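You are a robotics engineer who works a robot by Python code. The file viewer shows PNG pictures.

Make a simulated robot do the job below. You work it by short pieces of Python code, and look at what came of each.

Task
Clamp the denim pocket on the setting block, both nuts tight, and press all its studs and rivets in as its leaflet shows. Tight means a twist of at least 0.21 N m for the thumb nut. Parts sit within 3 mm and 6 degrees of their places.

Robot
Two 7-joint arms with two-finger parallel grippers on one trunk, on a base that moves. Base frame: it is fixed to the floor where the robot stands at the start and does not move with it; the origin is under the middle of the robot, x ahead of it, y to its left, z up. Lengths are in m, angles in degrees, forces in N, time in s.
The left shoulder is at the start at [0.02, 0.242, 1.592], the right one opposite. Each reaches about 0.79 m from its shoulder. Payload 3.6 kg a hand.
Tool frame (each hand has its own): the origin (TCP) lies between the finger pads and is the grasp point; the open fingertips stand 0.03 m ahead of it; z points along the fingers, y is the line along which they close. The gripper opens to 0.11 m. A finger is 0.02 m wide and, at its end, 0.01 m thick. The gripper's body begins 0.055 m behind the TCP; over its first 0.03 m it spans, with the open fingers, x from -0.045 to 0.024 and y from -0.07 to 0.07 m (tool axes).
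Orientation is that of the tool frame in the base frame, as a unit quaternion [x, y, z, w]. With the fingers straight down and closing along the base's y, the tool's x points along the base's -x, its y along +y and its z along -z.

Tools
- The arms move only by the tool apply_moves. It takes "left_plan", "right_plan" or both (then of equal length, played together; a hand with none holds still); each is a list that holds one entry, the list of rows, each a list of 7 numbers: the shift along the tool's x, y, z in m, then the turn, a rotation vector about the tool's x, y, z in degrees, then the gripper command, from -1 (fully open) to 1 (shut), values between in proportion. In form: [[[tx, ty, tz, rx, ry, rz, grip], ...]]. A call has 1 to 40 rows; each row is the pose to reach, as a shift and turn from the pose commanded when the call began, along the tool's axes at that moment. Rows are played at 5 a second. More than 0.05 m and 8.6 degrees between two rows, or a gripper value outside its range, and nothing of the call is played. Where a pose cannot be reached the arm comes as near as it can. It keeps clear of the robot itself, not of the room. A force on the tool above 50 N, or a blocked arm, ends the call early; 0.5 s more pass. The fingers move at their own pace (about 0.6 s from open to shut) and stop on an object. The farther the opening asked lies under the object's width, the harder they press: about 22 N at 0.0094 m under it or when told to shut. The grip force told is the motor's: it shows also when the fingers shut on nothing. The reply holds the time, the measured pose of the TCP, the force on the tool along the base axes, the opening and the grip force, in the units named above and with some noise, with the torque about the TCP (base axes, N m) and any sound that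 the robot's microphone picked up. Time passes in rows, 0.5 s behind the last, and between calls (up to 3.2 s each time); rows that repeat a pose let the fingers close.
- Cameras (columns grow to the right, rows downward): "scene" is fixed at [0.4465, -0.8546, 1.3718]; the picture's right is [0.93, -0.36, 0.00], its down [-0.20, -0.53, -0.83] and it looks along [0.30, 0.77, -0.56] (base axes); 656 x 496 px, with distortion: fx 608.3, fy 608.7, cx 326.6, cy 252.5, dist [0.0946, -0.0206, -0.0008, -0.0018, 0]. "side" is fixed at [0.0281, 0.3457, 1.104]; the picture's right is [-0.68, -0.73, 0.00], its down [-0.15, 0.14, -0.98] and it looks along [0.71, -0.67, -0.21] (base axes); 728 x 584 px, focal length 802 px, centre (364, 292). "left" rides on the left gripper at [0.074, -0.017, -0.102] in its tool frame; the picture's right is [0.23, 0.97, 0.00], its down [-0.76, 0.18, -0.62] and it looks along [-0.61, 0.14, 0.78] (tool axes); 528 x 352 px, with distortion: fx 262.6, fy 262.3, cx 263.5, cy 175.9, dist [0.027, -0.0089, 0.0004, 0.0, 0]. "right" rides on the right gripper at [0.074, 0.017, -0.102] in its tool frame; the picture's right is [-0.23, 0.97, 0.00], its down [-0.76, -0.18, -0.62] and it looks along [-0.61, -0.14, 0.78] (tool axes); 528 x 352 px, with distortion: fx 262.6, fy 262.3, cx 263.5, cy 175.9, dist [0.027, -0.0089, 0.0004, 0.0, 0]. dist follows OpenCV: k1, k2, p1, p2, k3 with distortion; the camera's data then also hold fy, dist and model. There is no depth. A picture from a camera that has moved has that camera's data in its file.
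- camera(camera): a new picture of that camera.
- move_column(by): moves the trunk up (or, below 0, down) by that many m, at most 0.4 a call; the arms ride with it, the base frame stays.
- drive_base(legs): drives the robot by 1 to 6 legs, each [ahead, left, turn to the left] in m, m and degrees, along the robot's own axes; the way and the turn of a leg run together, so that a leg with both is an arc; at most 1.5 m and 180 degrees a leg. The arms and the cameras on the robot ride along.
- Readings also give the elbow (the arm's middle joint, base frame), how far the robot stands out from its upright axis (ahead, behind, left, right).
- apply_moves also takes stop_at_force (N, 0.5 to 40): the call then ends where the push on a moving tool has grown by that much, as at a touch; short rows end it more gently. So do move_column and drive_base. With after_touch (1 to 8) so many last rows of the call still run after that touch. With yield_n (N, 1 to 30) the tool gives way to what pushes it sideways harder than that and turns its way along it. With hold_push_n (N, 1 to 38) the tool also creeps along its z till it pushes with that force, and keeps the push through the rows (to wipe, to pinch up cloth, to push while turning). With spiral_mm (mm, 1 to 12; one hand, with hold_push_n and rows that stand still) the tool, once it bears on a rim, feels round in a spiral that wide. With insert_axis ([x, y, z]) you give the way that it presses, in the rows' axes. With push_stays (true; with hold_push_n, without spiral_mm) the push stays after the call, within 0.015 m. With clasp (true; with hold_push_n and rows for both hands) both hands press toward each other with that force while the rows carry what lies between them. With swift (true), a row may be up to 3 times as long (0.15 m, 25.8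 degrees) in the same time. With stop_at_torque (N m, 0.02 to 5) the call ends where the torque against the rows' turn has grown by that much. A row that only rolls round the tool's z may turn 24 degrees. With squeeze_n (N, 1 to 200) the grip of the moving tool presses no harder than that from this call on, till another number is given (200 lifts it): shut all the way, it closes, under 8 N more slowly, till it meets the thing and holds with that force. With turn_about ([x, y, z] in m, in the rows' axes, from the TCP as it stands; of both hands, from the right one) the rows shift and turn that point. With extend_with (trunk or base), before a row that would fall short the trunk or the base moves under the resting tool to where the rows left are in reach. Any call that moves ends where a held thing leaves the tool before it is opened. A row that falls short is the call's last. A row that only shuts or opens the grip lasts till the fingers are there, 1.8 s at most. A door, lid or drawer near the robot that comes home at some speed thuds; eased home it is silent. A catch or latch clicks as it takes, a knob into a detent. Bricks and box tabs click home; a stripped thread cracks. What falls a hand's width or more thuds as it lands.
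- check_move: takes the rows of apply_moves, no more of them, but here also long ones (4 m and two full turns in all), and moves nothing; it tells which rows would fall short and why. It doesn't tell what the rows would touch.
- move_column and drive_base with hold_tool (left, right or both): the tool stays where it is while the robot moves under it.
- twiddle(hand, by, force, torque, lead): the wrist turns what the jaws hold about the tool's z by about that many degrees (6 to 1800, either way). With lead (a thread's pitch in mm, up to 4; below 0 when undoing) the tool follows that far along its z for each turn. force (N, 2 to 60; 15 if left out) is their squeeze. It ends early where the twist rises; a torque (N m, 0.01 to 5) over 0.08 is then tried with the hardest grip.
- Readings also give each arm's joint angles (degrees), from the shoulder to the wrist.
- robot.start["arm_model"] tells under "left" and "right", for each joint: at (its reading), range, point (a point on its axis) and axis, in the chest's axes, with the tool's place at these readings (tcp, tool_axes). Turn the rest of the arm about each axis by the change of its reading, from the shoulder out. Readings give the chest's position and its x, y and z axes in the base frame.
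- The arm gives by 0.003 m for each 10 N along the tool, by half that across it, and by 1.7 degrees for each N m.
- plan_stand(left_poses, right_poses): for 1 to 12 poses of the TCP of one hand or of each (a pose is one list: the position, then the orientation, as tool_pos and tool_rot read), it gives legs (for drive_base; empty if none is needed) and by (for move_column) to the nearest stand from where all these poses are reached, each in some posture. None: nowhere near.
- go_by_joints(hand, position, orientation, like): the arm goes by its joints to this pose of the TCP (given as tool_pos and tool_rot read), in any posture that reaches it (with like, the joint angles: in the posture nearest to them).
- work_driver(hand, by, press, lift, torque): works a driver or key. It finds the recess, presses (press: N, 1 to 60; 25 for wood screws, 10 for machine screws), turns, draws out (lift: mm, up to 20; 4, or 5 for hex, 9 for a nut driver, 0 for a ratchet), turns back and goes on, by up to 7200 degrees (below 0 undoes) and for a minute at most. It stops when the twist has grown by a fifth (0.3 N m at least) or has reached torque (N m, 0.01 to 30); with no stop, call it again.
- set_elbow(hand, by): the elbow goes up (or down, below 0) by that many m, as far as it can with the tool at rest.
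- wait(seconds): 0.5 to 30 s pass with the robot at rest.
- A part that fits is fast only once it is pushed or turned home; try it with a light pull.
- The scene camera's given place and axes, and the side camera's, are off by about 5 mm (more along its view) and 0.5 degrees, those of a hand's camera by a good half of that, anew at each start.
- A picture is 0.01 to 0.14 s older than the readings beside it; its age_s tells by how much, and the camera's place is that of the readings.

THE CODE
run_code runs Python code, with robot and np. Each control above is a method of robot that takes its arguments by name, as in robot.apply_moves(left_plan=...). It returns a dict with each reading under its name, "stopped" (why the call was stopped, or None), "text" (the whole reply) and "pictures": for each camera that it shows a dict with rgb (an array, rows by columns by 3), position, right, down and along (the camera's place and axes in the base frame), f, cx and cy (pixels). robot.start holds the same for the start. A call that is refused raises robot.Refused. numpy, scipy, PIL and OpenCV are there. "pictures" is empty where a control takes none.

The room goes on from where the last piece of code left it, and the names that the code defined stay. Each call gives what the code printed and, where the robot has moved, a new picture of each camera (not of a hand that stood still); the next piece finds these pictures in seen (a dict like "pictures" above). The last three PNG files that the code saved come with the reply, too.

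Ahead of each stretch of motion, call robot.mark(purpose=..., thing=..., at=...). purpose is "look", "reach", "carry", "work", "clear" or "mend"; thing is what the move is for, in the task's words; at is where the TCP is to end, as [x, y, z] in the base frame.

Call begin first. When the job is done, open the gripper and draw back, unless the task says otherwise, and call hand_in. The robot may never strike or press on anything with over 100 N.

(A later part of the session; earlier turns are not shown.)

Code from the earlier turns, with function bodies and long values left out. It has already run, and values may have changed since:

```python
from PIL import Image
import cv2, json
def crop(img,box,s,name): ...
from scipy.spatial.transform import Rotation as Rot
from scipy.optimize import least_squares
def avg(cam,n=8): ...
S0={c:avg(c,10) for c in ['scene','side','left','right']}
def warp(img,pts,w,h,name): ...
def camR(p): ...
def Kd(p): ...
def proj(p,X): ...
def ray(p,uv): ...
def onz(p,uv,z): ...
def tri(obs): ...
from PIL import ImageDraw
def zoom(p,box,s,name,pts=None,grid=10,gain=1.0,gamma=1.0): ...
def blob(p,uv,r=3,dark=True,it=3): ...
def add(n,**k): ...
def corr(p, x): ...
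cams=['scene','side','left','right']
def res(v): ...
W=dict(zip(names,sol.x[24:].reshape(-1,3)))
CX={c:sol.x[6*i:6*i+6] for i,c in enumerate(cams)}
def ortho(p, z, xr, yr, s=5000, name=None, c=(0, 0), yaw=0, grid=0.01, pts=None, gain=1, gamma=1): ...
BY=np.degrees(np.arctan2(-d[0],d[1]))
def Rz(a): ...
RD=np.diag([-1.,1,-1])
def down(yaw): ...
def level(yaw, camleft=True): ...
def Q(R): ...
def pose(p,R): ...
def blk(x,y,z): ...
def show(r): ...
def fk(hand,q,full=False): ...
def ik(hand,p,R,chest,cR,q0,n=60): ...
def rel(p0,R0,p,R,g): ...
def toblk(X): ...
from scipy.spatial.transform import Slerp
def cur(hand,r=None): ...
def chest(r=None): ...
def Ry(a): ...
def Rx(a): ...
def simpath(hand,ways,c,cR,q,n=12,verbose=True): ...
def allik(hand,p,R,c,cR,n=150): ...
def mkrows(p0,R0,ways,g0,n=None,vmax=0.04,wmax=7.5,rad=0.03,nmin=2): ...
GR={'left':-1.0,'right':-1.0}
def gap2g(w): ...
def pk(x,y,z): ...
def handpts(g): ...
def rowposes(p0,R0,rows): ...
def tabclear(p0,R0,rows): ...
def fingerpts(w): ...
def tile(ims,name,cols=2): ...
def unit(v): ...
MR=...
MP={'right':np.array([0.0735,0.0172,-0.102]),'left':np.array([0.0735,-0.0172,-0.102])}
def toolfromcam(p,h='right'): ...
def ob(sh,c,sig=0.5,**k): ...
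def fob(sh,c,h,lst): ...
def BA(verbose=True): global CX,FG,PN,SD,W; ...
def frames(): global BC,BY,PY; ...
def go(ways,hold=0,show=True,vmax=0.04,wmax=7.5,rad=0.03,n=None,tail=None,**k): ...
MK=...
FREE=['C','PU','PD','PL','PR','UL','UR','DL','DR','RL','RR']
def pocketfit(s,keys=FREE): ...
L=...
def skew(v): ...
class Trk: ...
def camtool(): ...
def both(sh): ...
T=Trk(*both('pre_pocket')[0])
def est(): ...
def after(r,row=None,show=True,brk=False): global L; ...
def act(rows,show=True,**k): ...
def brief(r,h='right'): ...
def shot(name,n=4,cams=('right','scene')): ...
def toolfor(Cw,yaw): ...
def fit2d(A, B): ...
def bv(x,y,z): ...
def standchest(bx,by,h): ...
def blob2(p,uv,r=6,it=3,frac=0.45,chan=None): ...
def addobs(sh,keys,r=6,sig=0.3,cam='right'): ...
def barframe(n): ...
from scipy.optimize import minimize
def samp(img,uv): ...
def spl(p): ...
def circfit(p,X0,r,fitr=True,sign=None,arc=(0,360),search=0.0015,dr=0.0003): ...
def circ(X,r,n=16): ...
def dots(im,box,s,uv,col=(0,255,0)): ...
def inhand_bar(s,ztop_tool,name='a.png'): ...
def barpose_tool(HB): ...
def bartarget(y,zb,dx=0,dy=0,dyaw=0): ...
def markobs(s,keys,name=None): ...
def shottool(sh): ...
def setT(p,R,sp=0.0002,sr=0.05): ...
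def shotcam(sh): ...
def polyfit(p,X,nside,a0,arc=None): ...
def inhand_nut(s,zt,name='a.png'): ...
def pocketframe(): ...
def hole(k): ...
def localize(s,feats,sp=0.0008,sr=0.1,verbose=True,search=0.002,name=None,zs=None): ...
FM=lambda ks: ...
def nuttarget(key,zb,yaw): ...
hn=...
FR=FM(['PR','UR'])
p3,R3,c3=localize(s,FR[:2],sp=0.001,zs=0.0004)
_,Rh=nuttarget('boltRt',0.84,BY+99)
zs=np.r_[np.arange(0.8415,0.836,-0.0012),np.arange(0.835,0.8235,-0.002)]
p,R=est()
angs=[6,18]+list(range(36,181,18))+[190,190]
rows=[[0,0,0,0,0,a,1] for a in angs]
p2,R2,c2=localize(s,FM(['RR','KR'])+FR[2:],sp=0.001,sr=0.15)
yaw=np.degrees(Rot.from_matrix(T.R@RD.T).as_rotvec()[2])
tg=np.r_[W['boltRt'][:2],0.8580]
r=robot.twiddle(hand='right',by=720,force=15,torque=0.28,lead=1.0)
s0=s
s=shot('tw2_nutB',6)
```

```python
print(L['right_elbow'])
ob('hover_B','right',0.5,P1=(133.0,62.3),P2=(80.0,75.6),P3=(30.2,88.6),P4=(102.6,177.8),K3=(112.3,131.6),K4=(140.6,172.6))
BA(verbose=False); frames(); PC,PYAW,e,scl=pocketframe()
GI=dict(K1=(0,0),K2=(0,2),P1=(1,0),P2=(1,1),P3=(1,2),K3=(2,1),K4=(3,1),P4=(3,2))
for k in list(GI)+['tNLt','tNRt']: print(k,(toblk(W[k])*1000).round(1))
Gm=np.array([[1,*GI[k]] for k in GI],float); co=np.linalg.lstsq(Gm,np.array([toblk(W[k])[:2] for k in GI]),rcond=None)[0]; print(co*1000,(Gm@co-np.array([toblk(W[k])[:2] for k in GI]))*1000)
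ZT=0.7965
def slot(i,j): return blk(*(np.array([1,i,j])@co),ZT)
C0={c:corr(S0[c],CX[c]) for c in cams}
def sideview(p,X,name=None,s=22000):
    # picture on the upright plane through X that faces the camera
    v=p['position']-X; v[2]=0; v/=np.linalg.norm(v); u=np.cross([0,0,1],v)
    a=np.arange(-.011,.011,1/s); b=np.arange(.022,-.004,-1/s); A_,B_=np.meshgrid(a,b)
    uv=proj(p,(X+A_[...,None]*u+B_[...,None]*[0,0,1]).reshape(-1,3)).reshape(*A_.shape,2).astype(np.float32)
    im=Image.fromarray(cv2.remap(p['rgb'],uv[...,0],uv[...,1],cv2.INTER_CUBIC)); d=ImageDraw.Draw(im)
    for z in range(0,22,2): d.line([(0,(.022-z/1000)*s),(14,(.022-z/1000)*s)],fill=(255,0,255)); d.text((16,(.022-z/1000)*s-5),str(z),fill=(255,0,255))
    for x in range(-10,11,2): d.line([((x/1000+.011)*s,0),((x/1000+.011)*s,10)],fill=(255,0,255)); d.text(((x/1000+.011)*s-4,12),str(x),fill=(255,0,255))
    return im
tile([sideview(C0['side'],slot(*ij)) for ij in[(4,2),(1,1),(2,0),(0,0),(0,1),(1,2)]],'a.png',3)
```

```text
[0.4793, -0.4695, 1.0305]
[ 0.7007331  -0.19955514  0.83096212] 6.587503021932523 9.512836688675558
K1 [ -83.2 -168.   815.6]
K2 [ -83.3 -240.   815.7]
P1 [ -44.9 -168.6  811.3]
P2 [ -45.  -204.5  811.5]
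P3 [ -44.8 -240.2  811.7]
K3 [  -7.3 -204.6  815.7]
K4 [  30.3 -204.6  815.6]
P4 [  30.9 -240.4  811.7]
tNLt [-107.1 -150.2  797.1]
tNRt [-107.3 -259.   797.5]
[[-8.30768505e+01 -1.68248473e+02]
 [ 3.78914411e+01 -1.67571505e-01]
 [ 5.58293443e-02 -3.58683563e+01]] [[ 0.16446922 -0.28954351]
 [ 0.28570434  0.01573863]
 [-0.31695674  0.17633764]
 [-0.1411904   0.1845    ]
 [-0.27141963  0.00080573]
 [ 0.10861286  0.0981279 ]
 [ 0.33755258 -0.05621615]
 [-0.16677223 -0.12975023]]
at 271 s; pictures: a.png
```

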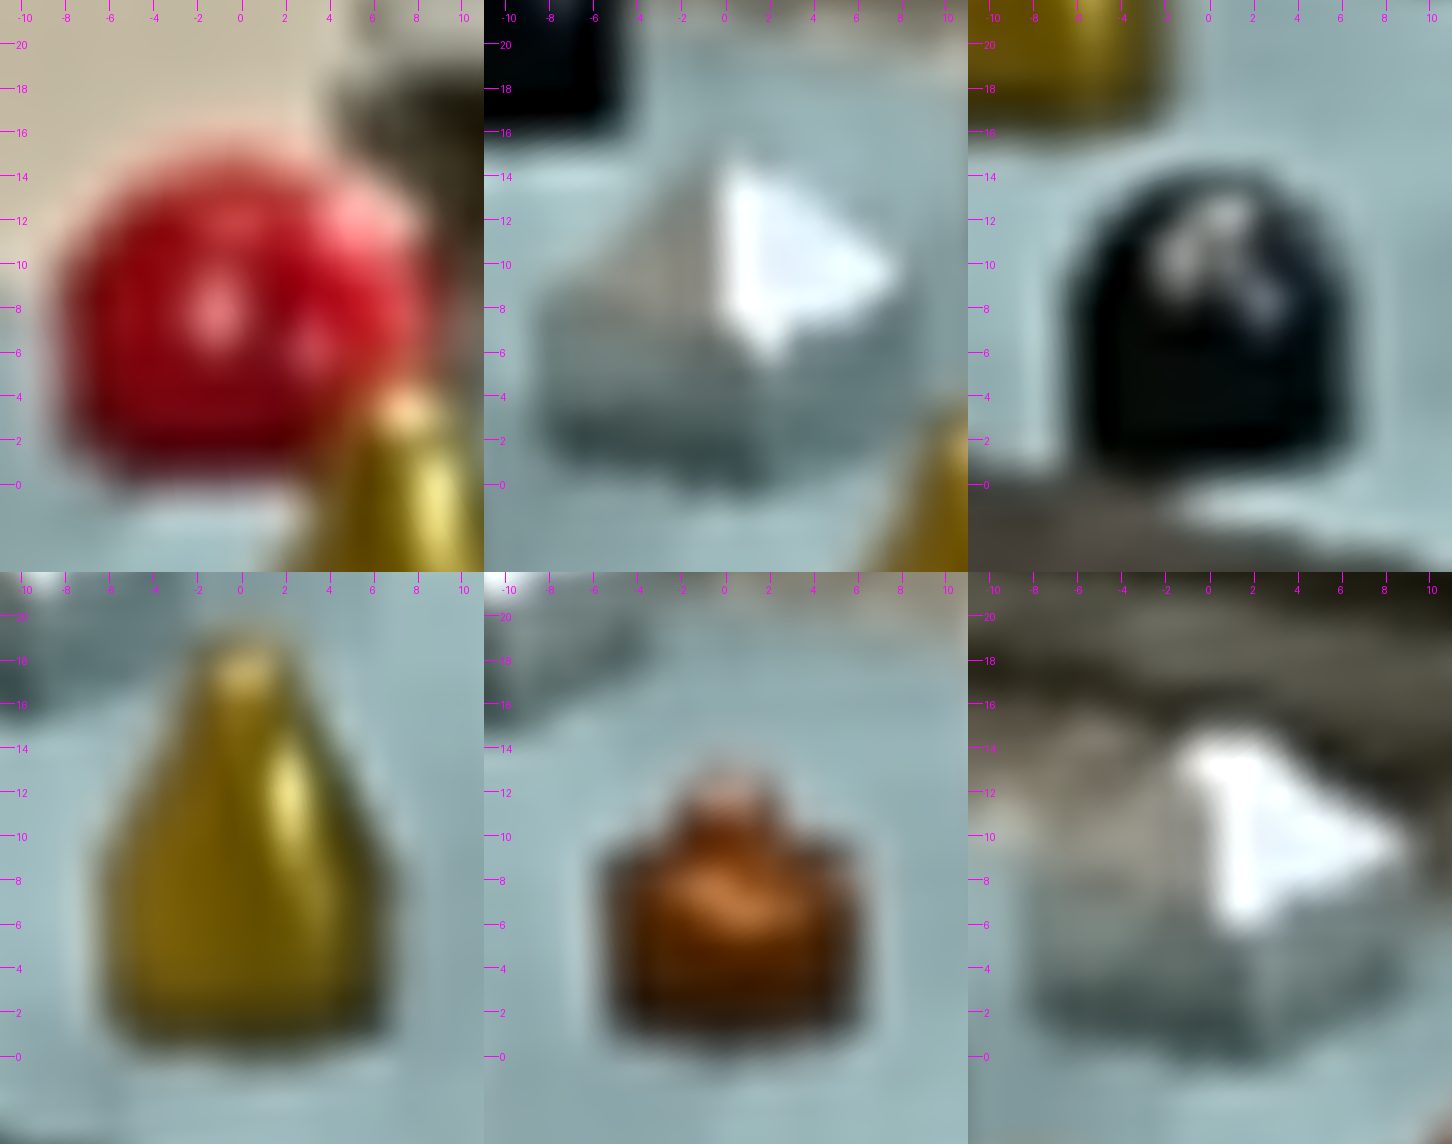

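```python
ZT=0.7978; TIP=0.0296
p2,R2,c2=localize(s,FM(['PR','UR','DR','KD'])+FR[2:3],sp=0.001,sr=0.15); setT(p2,R2,0.0005,0.1)
p,R=est(); RS=down(BY); sl=Slerp([0,1],Rot.from_matrix([R,RS])); tS=slot(4,2)+[0,0,TIP+0.02]
robot.mark(purpose='reach',thing='red gem stud',at=tS.tolist())
r=go([(p+[0,0,0.028],R,GR['right']),(tS+[0,0,0.03],RS,gap2g(0.026)),(tS,RS,gap2g(0.026))],vmax=0.035,rad=0.015)
s=shot('over_gem',6); hr=corr(s['right'],CX['right'])
zoom(hr,(220,0,420,170),7,'a.png',pts=proj(hr,[slot(i,j) for i in(2,3,4) for j in range(3)]))
```

```text
loc blk [ 9.0000e-02 -9.7540e+01  8.5699e+02] shift [ 0.41  0.91 -0.67] [ 0.08  0.07 -0.06] n 5 res [2.6 0.1 0.4 0.2 0.1]
t 274.0 stop None | pos [ 0.7964 -0.4319  0.8484] F [0.1, 0.5, -0.7]  T [0.01, 0.03, -0.02] gap 0.026 gf 0.0 q [78.2, 64.7, -59.6, 70.5, 114.5, -112.6, 39.6]
   est blk [  68.3 -241.4  848.2] meas blk [  68.2 -241.7  848.4] rot vs down [ 0.04 -0.21 -0.09] innov [-0.1 -1.1  1. ] [-0.3 -0.2  0.4]
at 274 s; pictures: scene, right, side, a.png
```

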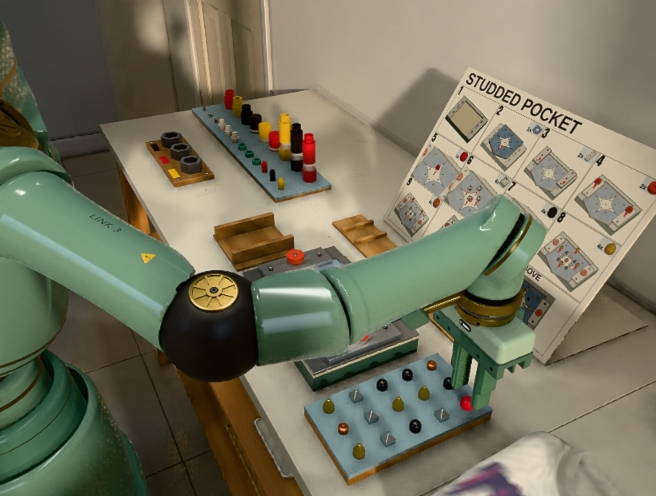

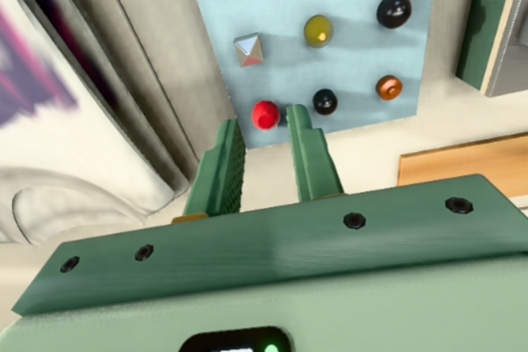

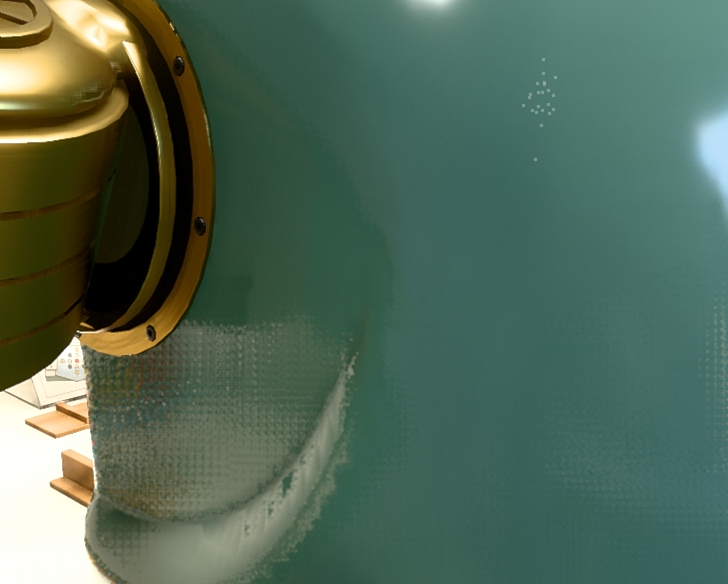

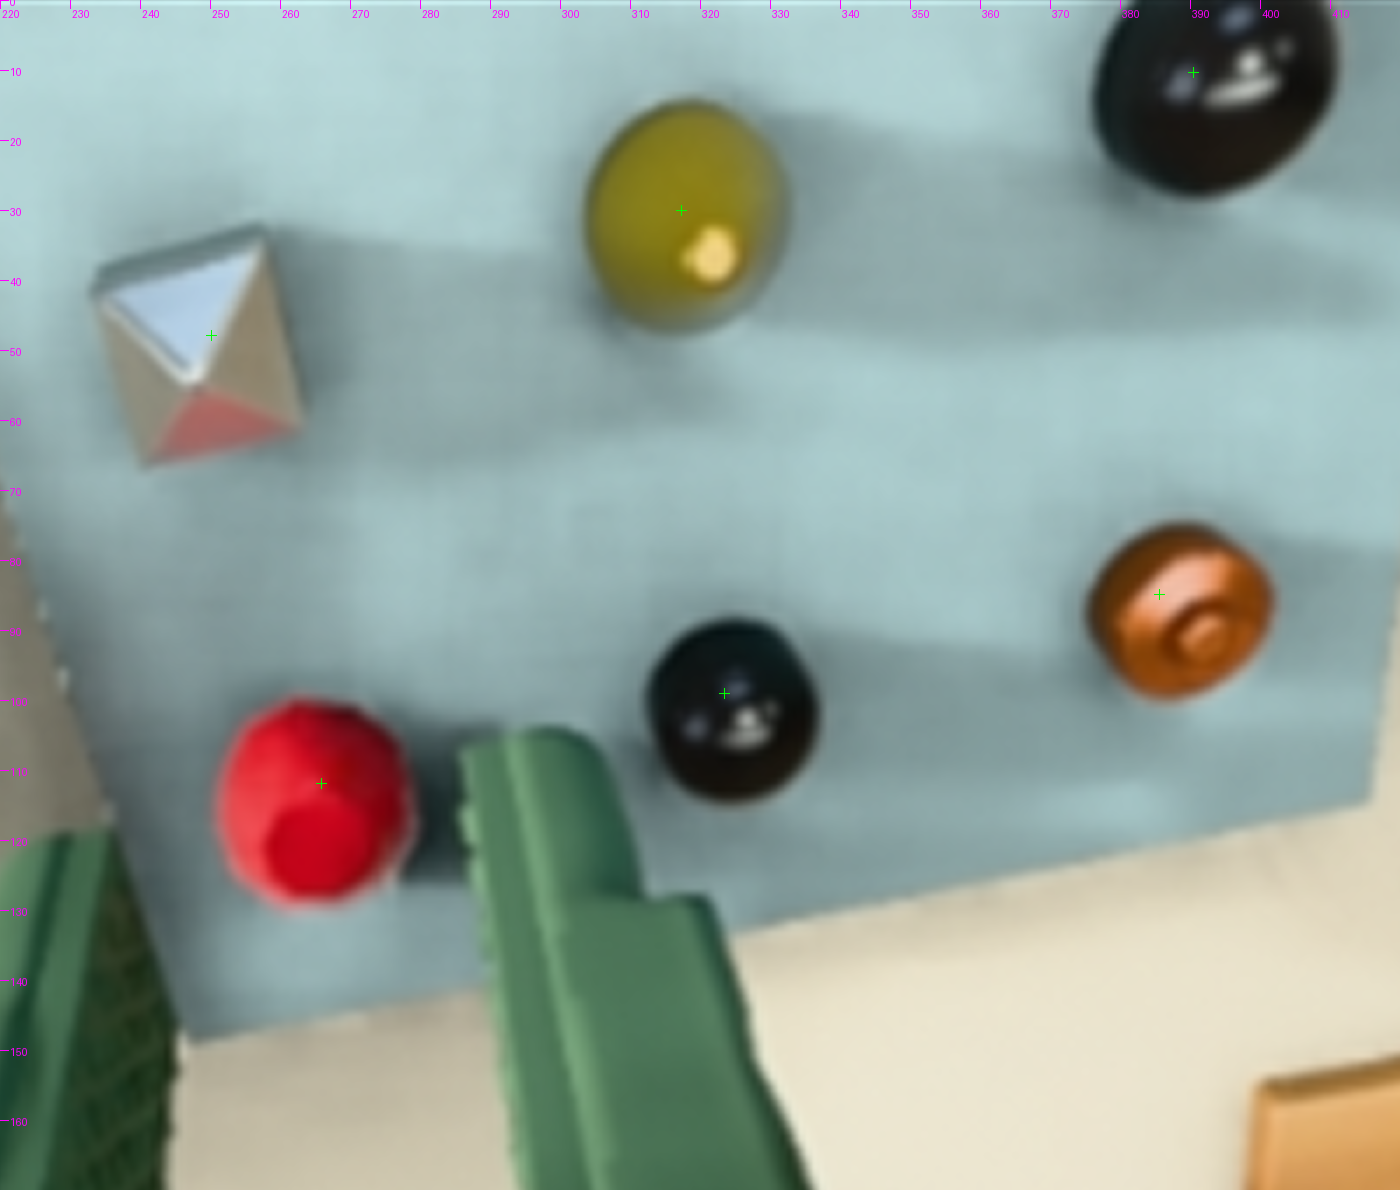

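```python
from scipy.spatial import ConvexHull
def ring(r,z,n=40): 
    th=np.linspace(0,2*np.pi,n,endpoint=False); return np.stack([r*np.cos(th),r*np.sin(th),0*th+z],1)
SHP={'gem':[8.0,7.0,4.5,12.5],'dome':[6.5,7.0,12.5],'cone':[6.5,7.0,1.8,17.5],'rivet':[5.5,7.0,2.0,11.0],'pyr':[6.4,7.0,13.7]}
def model(kind,par=None,yaw=0):
    a=np.array(SHP[kind] if par is None else par)*1e-3
    if kind in('gem','cone'): P=np.vstack([ring(a[0],0),ring(a[0],a[1]),ring(a[2],a[3])])
    if kind=='rivet': P=np.vstack([ring(a[0],0),ring(a[0],a[1])])
    if kind=='dome': P=np.vstack([ring(a[0],0)]+[ring(a[0]*np.cos(t),a[1]+(a[2]-a[1])*np.sin(t)) for t in np.radians([0,12,24,36,48,60,75])])
    if kind=='pyr': P=np.array([(x*a[0],y*a[0],z) for x in(-1,1) for y in(-1,1) for z in(0,a[1])]+[(0,0,a[2])])
    return P@Rz(BY+yaw).T
def outline(p,P,n=60):
    uv=proj(p,P); h=uv[ConvexHull(uv).vertices]; h=np.vstack([h,h[:1]]); d=np.diff(h,axis=0); l=np.linalg.norm(d,axis=1); c=np.r_[0,np.cumsum(l)]
    t=(np.arange(n)+0.5)/n*c[-1]; i=np.searchsorted(c,t)-1; pts=h[i]+d[i]*((t-c[i])/l[i])[:,None]; N=np.stack([d[i,1],-d[i,0]],1)/l[i][:,None]
    return pts,N
def silscore(p,P,mask=None,dd=0.6):
    img=spl(p); pts,N=outline(p,P); g=np.linalg.norm(samp(img,pts+N*dd)-samp(img,pts-N*dd),axis=1)
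    w=np.ones(len(g)) if mask is None else mask(pts,N)
    return (np.sqrt(g+1)*w).sum()/w.sum()
def nm(f,x0,step,tol=0.01):
    x0=np.array(x0,float); return minimize(f,x0,method='Nelder-Mead',options=dict(xatol=tol,fatol=1e-4,maxfev=1500,initial_simplex=x0+np.r_[np.zeros((1,len(x0))),np.diag(np.ones(len(x0))*step)])).x
def silfit(p,kind,X0,search=1.5,mask=None,fityaw=False):
    P=model(kind)
    f=lambda v:-silscore(p,(model(kind,yaw=v[2]*5) if fityaw else P)+X0+bv(v[0]*1e-3,v[1]*1e-3,0),mask)
    gs=np.arange(-search,search+.01,0.5); b=min(([a,c]+([0] if fityaw else []) for a in gs for c in gs),key=f); v=nm(f,b,0.3)
    return X0+bv(v[0]*1e-3,v[1]*1e-3,0),(v[2]*5 if fityaw else 0),-f(v)
TRAY={(0,0):'cone',(0,1):'rivet',(0,2):'cone',(1,0):'pyr',(1,1):'pyr',(1,2):'pyr',(2,0):'dome',(2,1):'cone',(2,2):'dome',(3,0):'dome',(3,1):'cone',(3,2):'pyr',(4,0):'rivet',(4,1):'dome',(4,2):'gem'}
views=[hr,shotcam('hover_B'),shotcam('seat_B'),C0['scene'],C0['side']]
use={'gem':[((4,2),(0,1,3))],'dome':[((4,1),(0,3,4)),((2,0),(1,2,3,4)),((2,2),(1,2,3))],'cone':[((3,1),(0,1,2,3)),((2,1),(1,2,3,4))],'rivet':[((4,0),(0,3)),((0,1),(3,))],'pyr':[((3,2),(0,1,3)),((1,0),(1,2,3)),((1,1),(1,2,3))]}
pts=[]
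for kind,lst in use.items():
    # own offset per view and stud; shared shape
    for it in range(2):
        Xs=[(views[v],silfit(views[v],kind,slot(*ij))[0],ij,v) for ij,vs in lst for v in vs]
        f=lambda a:-sum(silscore(p_,model(kind,a)+X)*(1 if v<3 else 0.4) for p_,X,ij,v in Xs)+0.02*np.sum((a-np.array(SHP[kind]))**2)
        SHP[kind]=nm(f,SHP[kind],0.3,0.03).round(2).tolist()
    print(kind,SHP[kind],[(ij,v,(Rz(-BY)@(X-slot(*ij))*1000).round(1)[:2].tolist()) for p_,X,ij,v in Xs])
    pts+=[outline(hr,model(kind)+X,30)[0] for p_,X,ij,v in Xs if v==0]
box=(220,0,420,170); dots(zoom(hr,box,7,None),box,7,np.vstack(pts)).save('a.png')
```

```text
gem [7.92, 6.85, 4.69, 11.71] [((4, 2), 0, [-0.1, -0.7]), ((4, 2), 1, [0.6, -0.2]), ((4, 2), 3, [0.7, -0.0])]
dome [6.58, 6.66, 12.34] [((4, 1), 0, [-0.1, -0.1]), ((4, 1), 3, [0.7, -0.1]), ((4, 1), 4, [1.6, -1.4]), ((2, 0), 1, [0.4, -0.4]), ((2, 0), 2, [0.6, -0.4]), ((2, 0), 3, [0.4, 0.0]), ((2, 0), 4, [1.1, -1.4]), ((2, 2), 1, [0.4, -0.6]), ((2, 2), 2, [0.6, -0.4]), ((2, 2), 3, [0.2, -0.4])]
cone [6.79, 7.25, 1.71, 17.18] [((3, 1), 0, [-0.3, -0.4]), ((3, 1), 1, [0.3, 0.0]), ((3, 1), 2, [0.5, 0.1]), ((3, 1), 3, [0.4, -0.1]), ((2, 1), 1, [0.3, -0.2]), ((2, 1), 2, [0.5, -0.0]), ((2, 1), 3, [0.2, -0.3]), ((2, 1), 4, [0.6, -0.6])]
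rivet [5.99, 7.1, 1.89, 10.92] [((4, 0), 0, [-0.0, 0.1]), ((4, 0), 3, [0.8, 0.0]), ((0, 1), 3, [-0.3, -0.3])]
pyr [6.42, 7.04, 13.58] [((3, 2), 0, [-0.2, -1.0]), ((3, 2), 1, [0.3, 0.2]), ((3, 2), 3, [0.5, -0.4]), ((1, 0), 1, [0.4, -0.6]), ((1, 0), 2, [0.5, -0.5]), ((1, 0), 3, [0.1, -0.2]), ((1, 1), 1, [0.4, -0.8]), ((1, 1), 2, [0.6, -0.4]), ((1, 1), 3, [-0.1, -0.5])]
at 274 s; pictures: a.png
```

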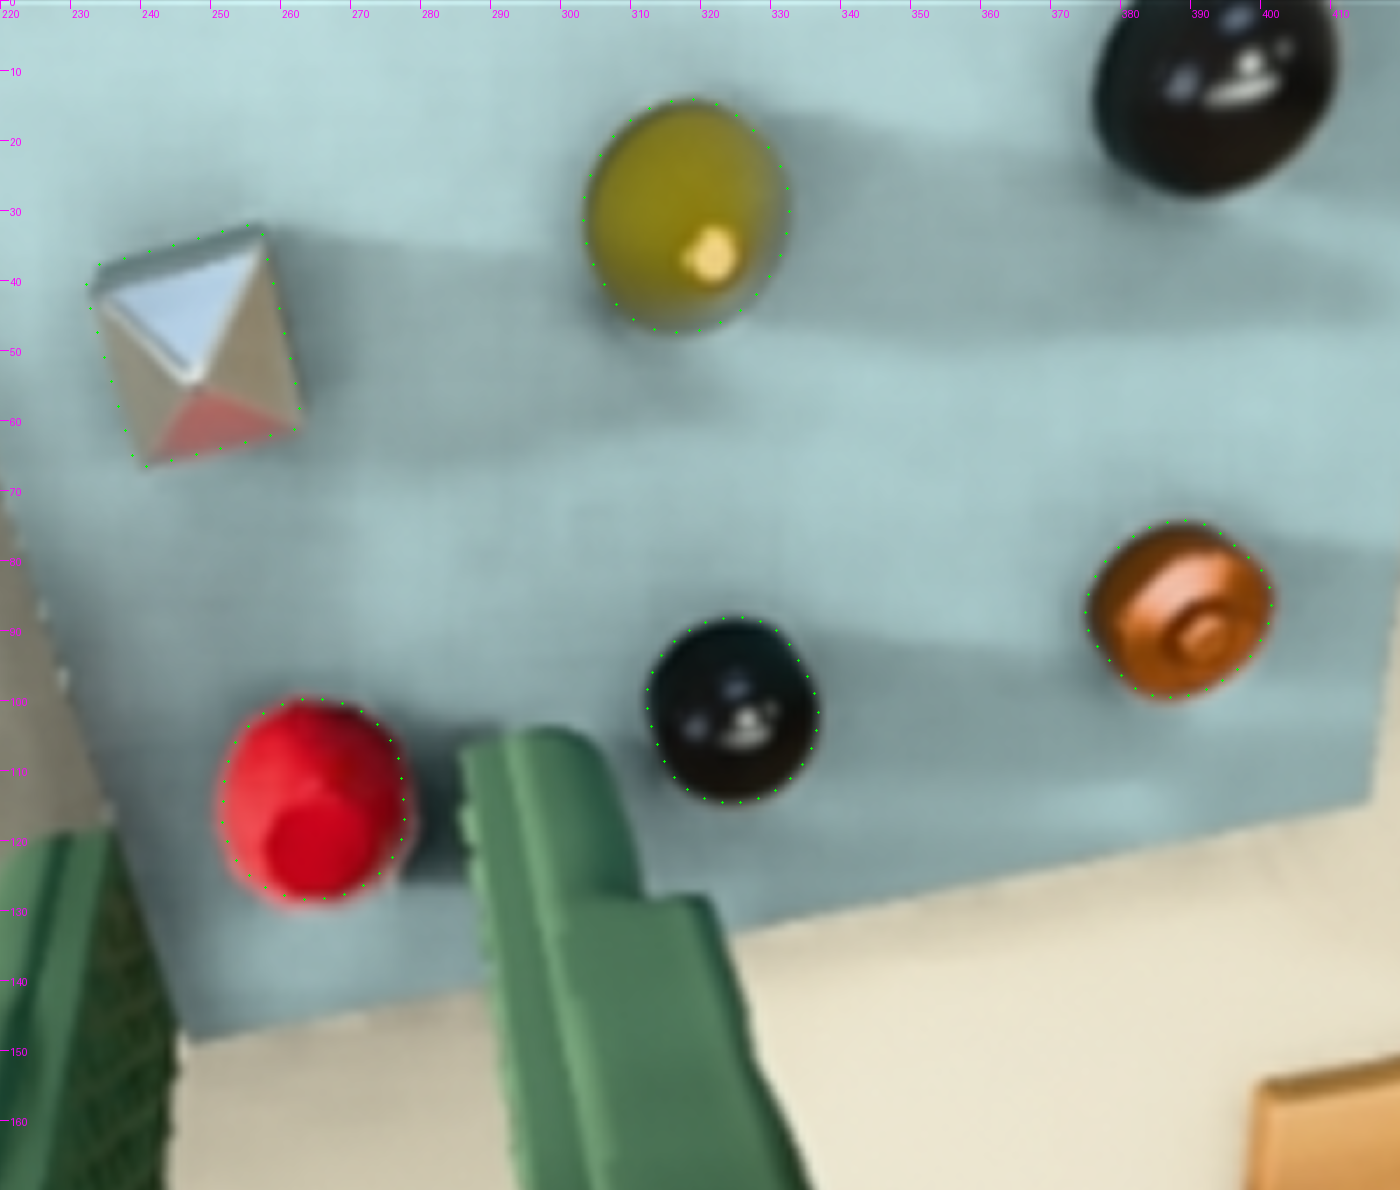

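```python
def slot(i,j): return blk(-0.0829+0.038*i,-0.1684-0.036*j-0.0001*i,ZT)
def camat(s,p,R):
    q=dict(s['right']); q['position']=p+R@MP['right']; q['right'],q['down'],q['along']=MR['right']@R.T; return corr(q,CX['right'])
def handmask(s):
    # pixels covered by the fingers and the body
    p,R=toolfromcam(s['right']); hr=corr(s['right'],CX['right']); w=s['L']['right_finger_gap']/2+0.0006; m=np.zeros((352,528),np.uint8)
    for sg in(-1,1):
        for z0,z1,t in((0.0298,0.0,0.0105),(0.007,-0.055,0.016)):
            P=np.array([(x,sg*y,z) for x in(-.0102,.0102) for y in(w,w+t) for z in(z0,z1)]); uv=proj(hr,p+P@R.T)
            cv2.fillConvexPoly(m,np.round(uv[ConvexHull(uv).vertices]).astype(np.int32),1)
    cv2.fillConvexPoly(m,np.array([(0,248),(528,167),(528,352),(0,352)],np.int32),1)
    return m
def solvepose(s,Xs,us,sg,sp=0.001,sr=0.1,zs=None):
    p0,R0=toolfromcam(s['right']); Xs=np.array(Xs); us=np.array(us); sg=np.array(sg)[:,None]
    pr=lambda v:(p0+v[:3],Rot.from_rotvec(v[3:]).as_matrix()@R0)
    f=lambda v: np.r_[((proj(camat(s,*pr(v)),Xs)-us)/sg).ravel(),v[:3]/np.array([sp,sp,zs or sp]),v[3:]/np.radians(sr)]
    so=least_squares(f,np.zeros(6),loss='soft_l1',x_scale=1e-3); p,R=pr(so.x); c_=camat(s,p,R)
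    print('  loc blk',(toblk(p)*1000).round(2),'shift',(Rz(-BY)@so.x[:3]*1000).round(2),np.degrees(so.x[3:]).round(2),'res',np.abs(proj(c_,Xs)-us).max(1).round(1))
    return p,R,c_
def visible(hr,m,P,margin=2):
    pts,N=outline(hr,P,24); q=np.round(pts+N*margin).astype(int)
    if q[:,0].min()<1 or q[:,0].max()>526 or q[:,1].min()<1 or q[:,1].max()>350: return False
    return m[q[:,1],q[:,0]].sum()==0
def trayloc(s,ij):
    hr=corr(s['right'],CX['right']); m=handmask(s); Xs=[];us=[];sg=[]; up=np.array([0,0,0.0045])
    for k,kind in TRAY.items():
        if max(abs(k[0]-ij[0]),abs(k[1]-ij[1]))>2 or not visible(hr,m,model(kind)+slot(*k)): continue
        X,_,q=silfit(hr,kind,slot(*k),search=2); Xs.append(slot(*k)+up); us.append(proj(hr,X+up)[0]); sg.append(0.3)
    p,R,c_=solvepose(s,Xs,us,sg,zs=0.0006) if Xs else (*toolfromcam(s['right']),hr)
    X,yaw,q=silfit(c_,TRAY[ij],slot(*ij),search=2,fityaw=TRAY[ij]=='pyr',mask=lambda pts,N:1.0-m[np.round(pts[:,1]+2*N[:,1]).astype(int),np.round(pts[:,0]+2*N[:,0]).astype(int)]*0.999)
    print('  stud',TRAY[ij],ij,'off',(Rz(-BY)@(X-slot(*ij))*1000).round(2)[:2],'yaw',round(yaw,1),round(q,1))
    return p,R,X,yaw
p2,R2,X,yaw=trayloc(s,(4,2)); setT(p2,R2,0.0003)
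GH=0.002
tg=X+[0,0,TIP+GH]; g=gap2g(0.023)
robot.mark(purpose='reach',thing='red gem stud',at=tg.tolist())
r=go([(tg,RS,g)],vmax=0.008,tail=[1.0])
s=shot('grip_gem',6); hr=corr(s['right'],CX['right'])
zoom(hr,(225,90,305,165),12,'a.png',gamma=0.7)
```

```text
loc blk [  69.09 -241.06  847.49] shift [ 0.81  0.35 -0.71] [-0.   -0.02 -0.06] res [0.1 0.5 0.2 0.2 0.3]
  stud gem (4, 2) off [-0.12 -0.18] yaw 0 7.7
t 275.7 stop None | pos [ 0.7964 -0.4306  0.8293] F [0.2, -0.3, -0.5]  T [0.01, -0.02, 0.05] gap 0.0159 gf 21.8 q [76.2, 63.9, -59.6, 69.2, 113.0, -110.1, 37.8]
   est blk [  68.8 -240.6  829.6] meas blk [  68.6 -240.2  829.8] rot vs down [ 0.11  0.1  -0.05] innov [-0.5  0.4 -0.1] [-0.2  1.   1. ]
at 276 s; pictures: scene, right, side, a.png
```

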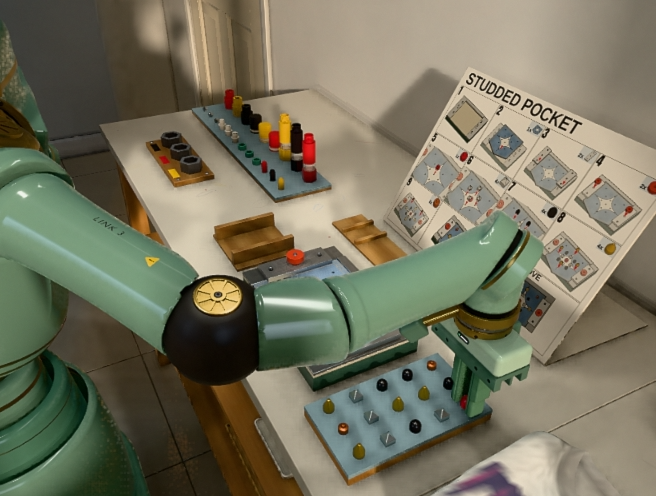

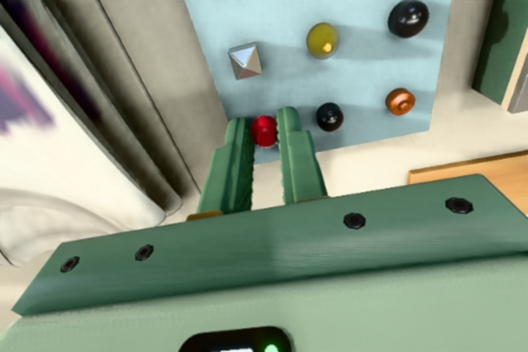

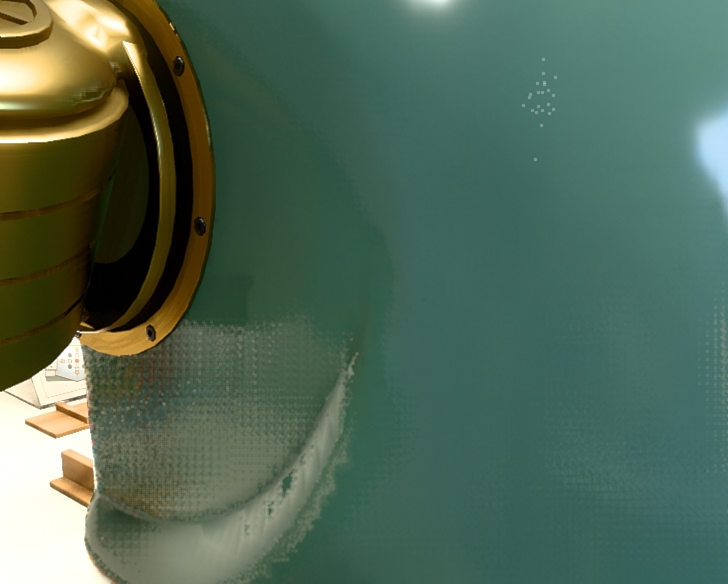

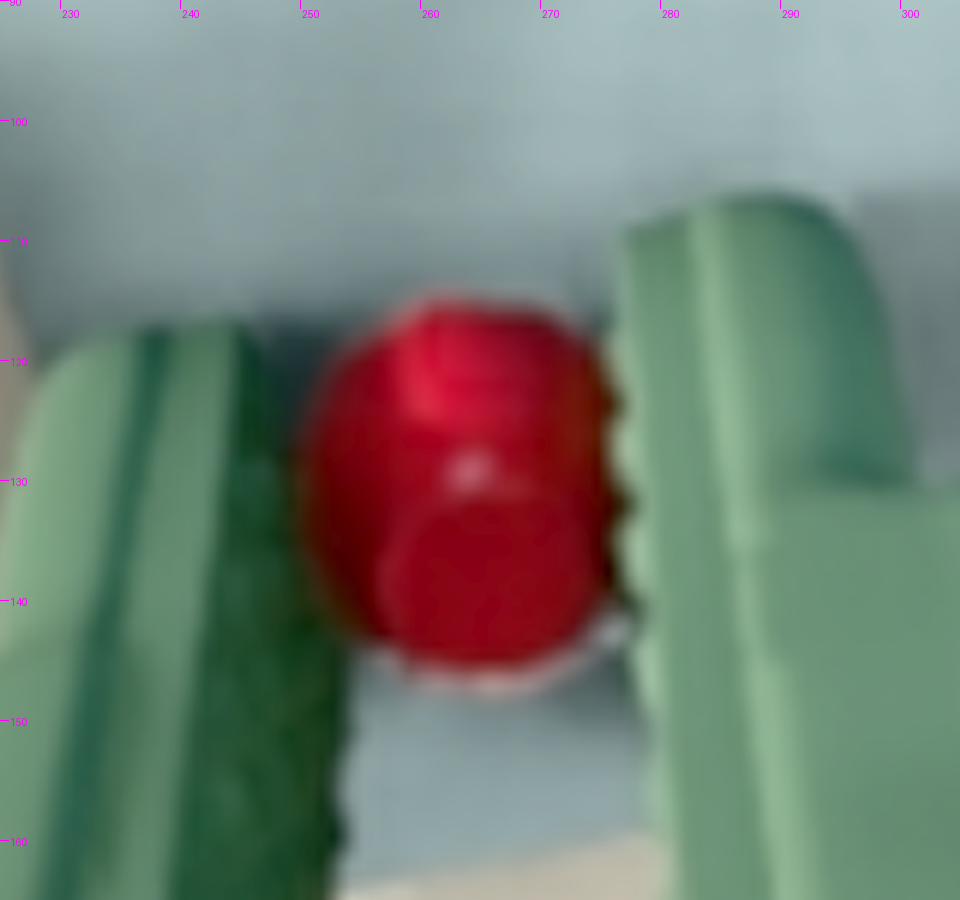

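```python
def inhand(s,kind,h0,name=None):
    hr=corr(s['right'],CX['right']); p,R=toolfromcam(s['right']); m=handmask(s)
    def mk(pts,N):
        q=np.round(pts+1.5*N).astype(int); return 1.0-0.9*m[q[:,1],q[:,0]]
    X,yaw,q=silfit(hr,kind,p+R@h0,search=1.5,mask=mk,fityaw=kind=='pyr'); h=R.T@(X-p)
    print('  in hand',(h*1000).round(2),'yaw',round(yaw,1),round(q,1))
    box=(235,100,295,160); im=dots(zoom(hr,box,10,None,gamma=0.7),box,10,outline(hr,model(kind,yaw=yaw)+X,30)[0])
    if name: im.save(name)
    return h,yaw,im
p2,R2,X2,yaw=trayloc(s,(4,2)); setT(p2,R2,0.0003); hs=R2.T@(slot(4,2)-p2); print(hs*1000)
h1,_,im1=inhand(s,'gem',hs); TRAY.pop((4,2))
p,R=est()
robot.mark(purpose='carry',thing='red gem stud',at=(p+[0,0,0.055]).tolist())
r=go([(p+[0,0,0.016],R,1),(p+[0,0.005,0.055],R,1)],vmax=0.012,rad=0.005)
s=shot('lift_gem',8); h2,_,im2=inhand(s,'gem',hs)
sc=corr(s['scene'],CX['scene']); p,R=est()
tile([im1,im2,sideview(sc,p+R@hs-[0,0,0.012]),zoom(s['scene'],(445,340,495,415),8,None)],'a.png')
```

```text
loc blk [  68.89 -240.26  828.96] shift [ 0.09  0.31 -0.64] [ 0.   -0.01 -0.13] res [0.1 0.4 0.1 0.2]
  stud gem (4, 2) off [0.52 0.47] yaw 0 7.6
[-0.24758035 -0.60860881 31.16052302]
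  in hand [-0.74 -0.25 31.16] yaw 0 7.3
t 277.6 stop None | pos [ 0.7971 -0.426   0.8849] F [0.0, -0.9, 0.4]  T [0.0, -0.01, -0.01] gap 0.0159 gf 21.7 q [83.0, 65.0, -59.8, 71.9, 119.6, -120.4, 45.0]
   est blk [  69.4 -235.6  884.4] meas blk [  69.2 -235.8  884.8] rot vs down [ 0.18  0.11 -0.15] innov [ 0.4 -0.7  0.9] [-0.9 -0.1  0.4]
  in hand [-0.9  -0.17 31.16] yaw 0 10.7
at 278 s; pictures: scene, right, side, a.png
```

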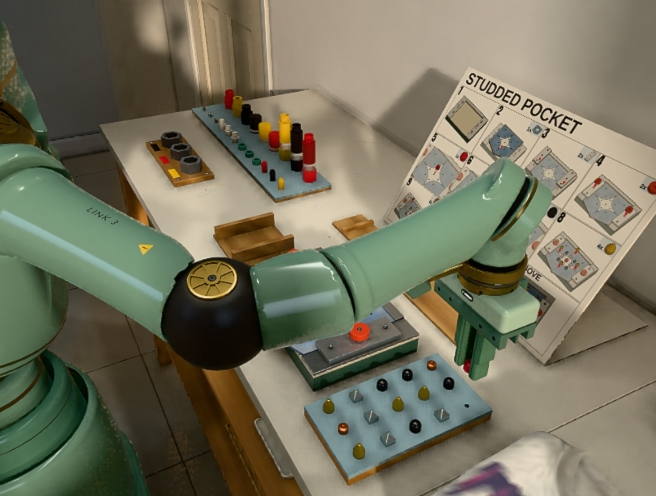

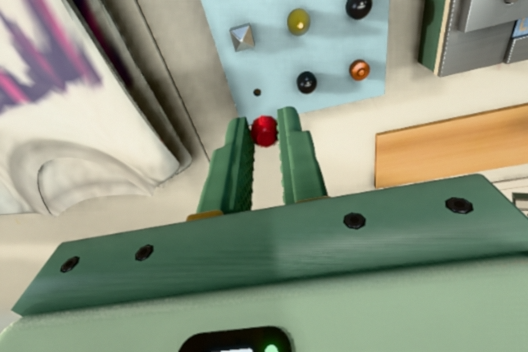

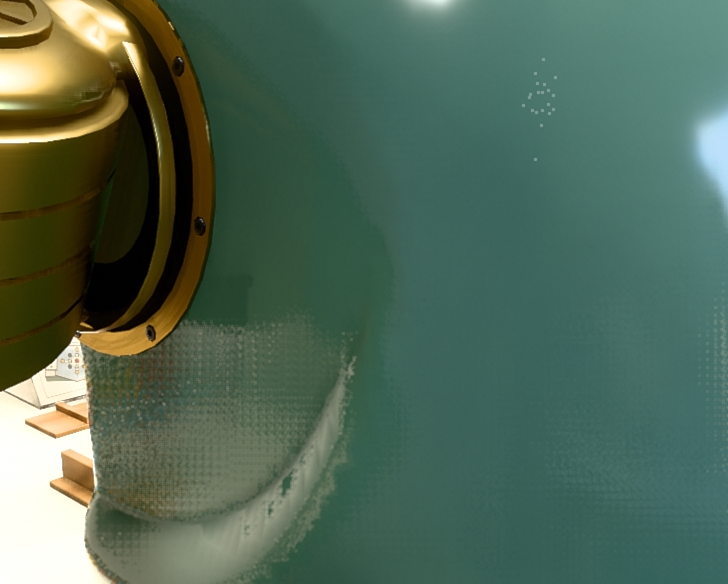

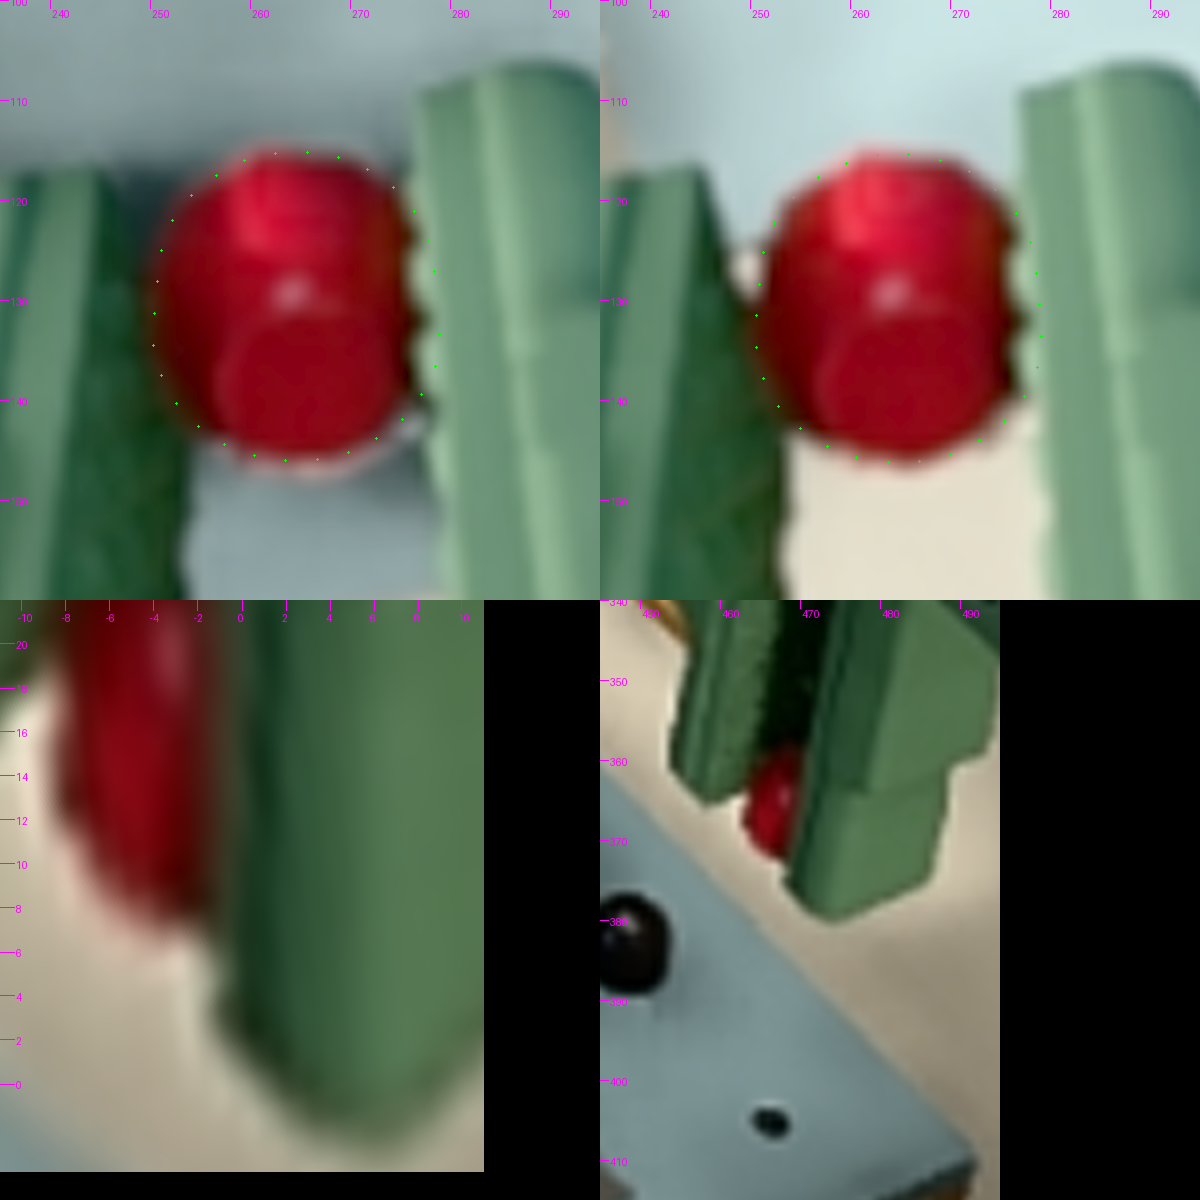

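```python
hs=np.array([-0.0006,-0.0002,0.0309])
def studtarget(k,h,yaw=0):
    R=down(PYAW+yaw); return hole(k)+[0,0,h]-R@hs,R
ph,Rh=studtarget('C',0.018); p,R=est()
via=blk(0.0,-0.05,0.886)
robot.mark(purpose='carry',thing='red gem stud',at=ph.tolist())
r=go([(np.r_[(0.35*p+0.65*ph)[:2],0.888],Rh,1),(ph+[0,0,0.012],Rh,1),(ph,Rh,1)],vmax=0.03,rad=0.02)
s=shot('hover_gem',6)
PLACED={}
def pocketloc(s,name=None):
    hr=corr(s['right'],CX['right']); m=handmask(s); p,R=toolfromcam(s['right']); Xs=[];us=[];sg=[];pts=[];nn=[]
    if HELD:
        uv=proj(hr,model(HELD)+p+R@hs); cv2.fillConvexPoly(m,np.round(uv[ConvexHull(uv).vertices]).astype(np.int32),1)
    m2=m.copy()
    for k,kind in PLACED.items():
        uv=proj(hr,model(kind)+SPOS[k]); cv2.fillConvexPoly(m2,np.round(uv[ConvexHull(uv).vertices]).astype(np.int32),1)
    for k in MK:
        if k in PLACED:
            if not visible(hr,m,model(PLACED[k])+SPOS[k],1): continue
            X,_,q=silfit(hr,PLACED[k],SPOS[k],search=1.5); up=np.array([0,0,0.0045]); Xs.append(SPOS[k]+up); us.append(proj(hr,X+up)[0]); sg.append(0.6); pts.append(outline(hr,model(PLACED[k])+X,16)[0])
        else:
            if not visible(hr,m2,circ(hole(k),0.0021),2): continue
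            X,rr,q=circfit(hr,hole(k),0.0021,fitr=False,sign=1,search=0.002); Xs.append(hole(k)); us.append(proj(hr,X)[0]); sg.append(0.2 if k in FREE else 0.5); pts.append(proj(hr,circ(X,rr,10)))
        nn.append(k)
    print('  ',nn,end=''); out=solvepose(s,Xs,us,sg)
    if name: dots(zoom(hr,(80,0,450,215),4,None,grid=0),(80,0),4,np.vstack(pts)).save(name)
    return out
SPOS={}; HELD='gem'
p2,R2,c2=pocketloc(s,'a.png'); h2,_,im2=inhand(s,'gem',hs); print('stud-hole',(Rz(-BY)@(p2+R2@hs-hole('C'))*1000).round(2))
```

```text
t 280.3 stop None | pos [ 0.6873 -0.2013  0.8619] F [0.3, 0.2, 0.0]  T [0.02, -0.01, 0.0] gap 0.0159 gf 21.8 q [82.3, 61.8, -70.3, 118.1, 120.1, -116.7, 92.9]
   est blk [-1.300e+01 -1.000e-01  8.628e+02] meas blk [-1.350e+01 -3.000e-01  8.623e+02] rot vs down [-0.02 -0.    0.14] innov [-1.6 -0.7 -1.4] [-0.7 -0.6 -0.2]
   ['PD', 'PL', 'DL', 'DR', 'RL', 'KD', 'KL', 'KR']  loc blk [-1.3440e+01 -3.6000e-01  8.6208e+02] shift [-0.46 -0.29 -0.68] [-0.02  0.01  0.09] res [0.1 0.1 0.1 0.1 0.1 0.2 0.1 0. ]
  in hand [-0.74 -0.12 30.9 ] yaw 0 11.1
stud-hole [-1.55 -0.71 16.8 ]
at 280 s; pictures: scene, right, side, a.png
```

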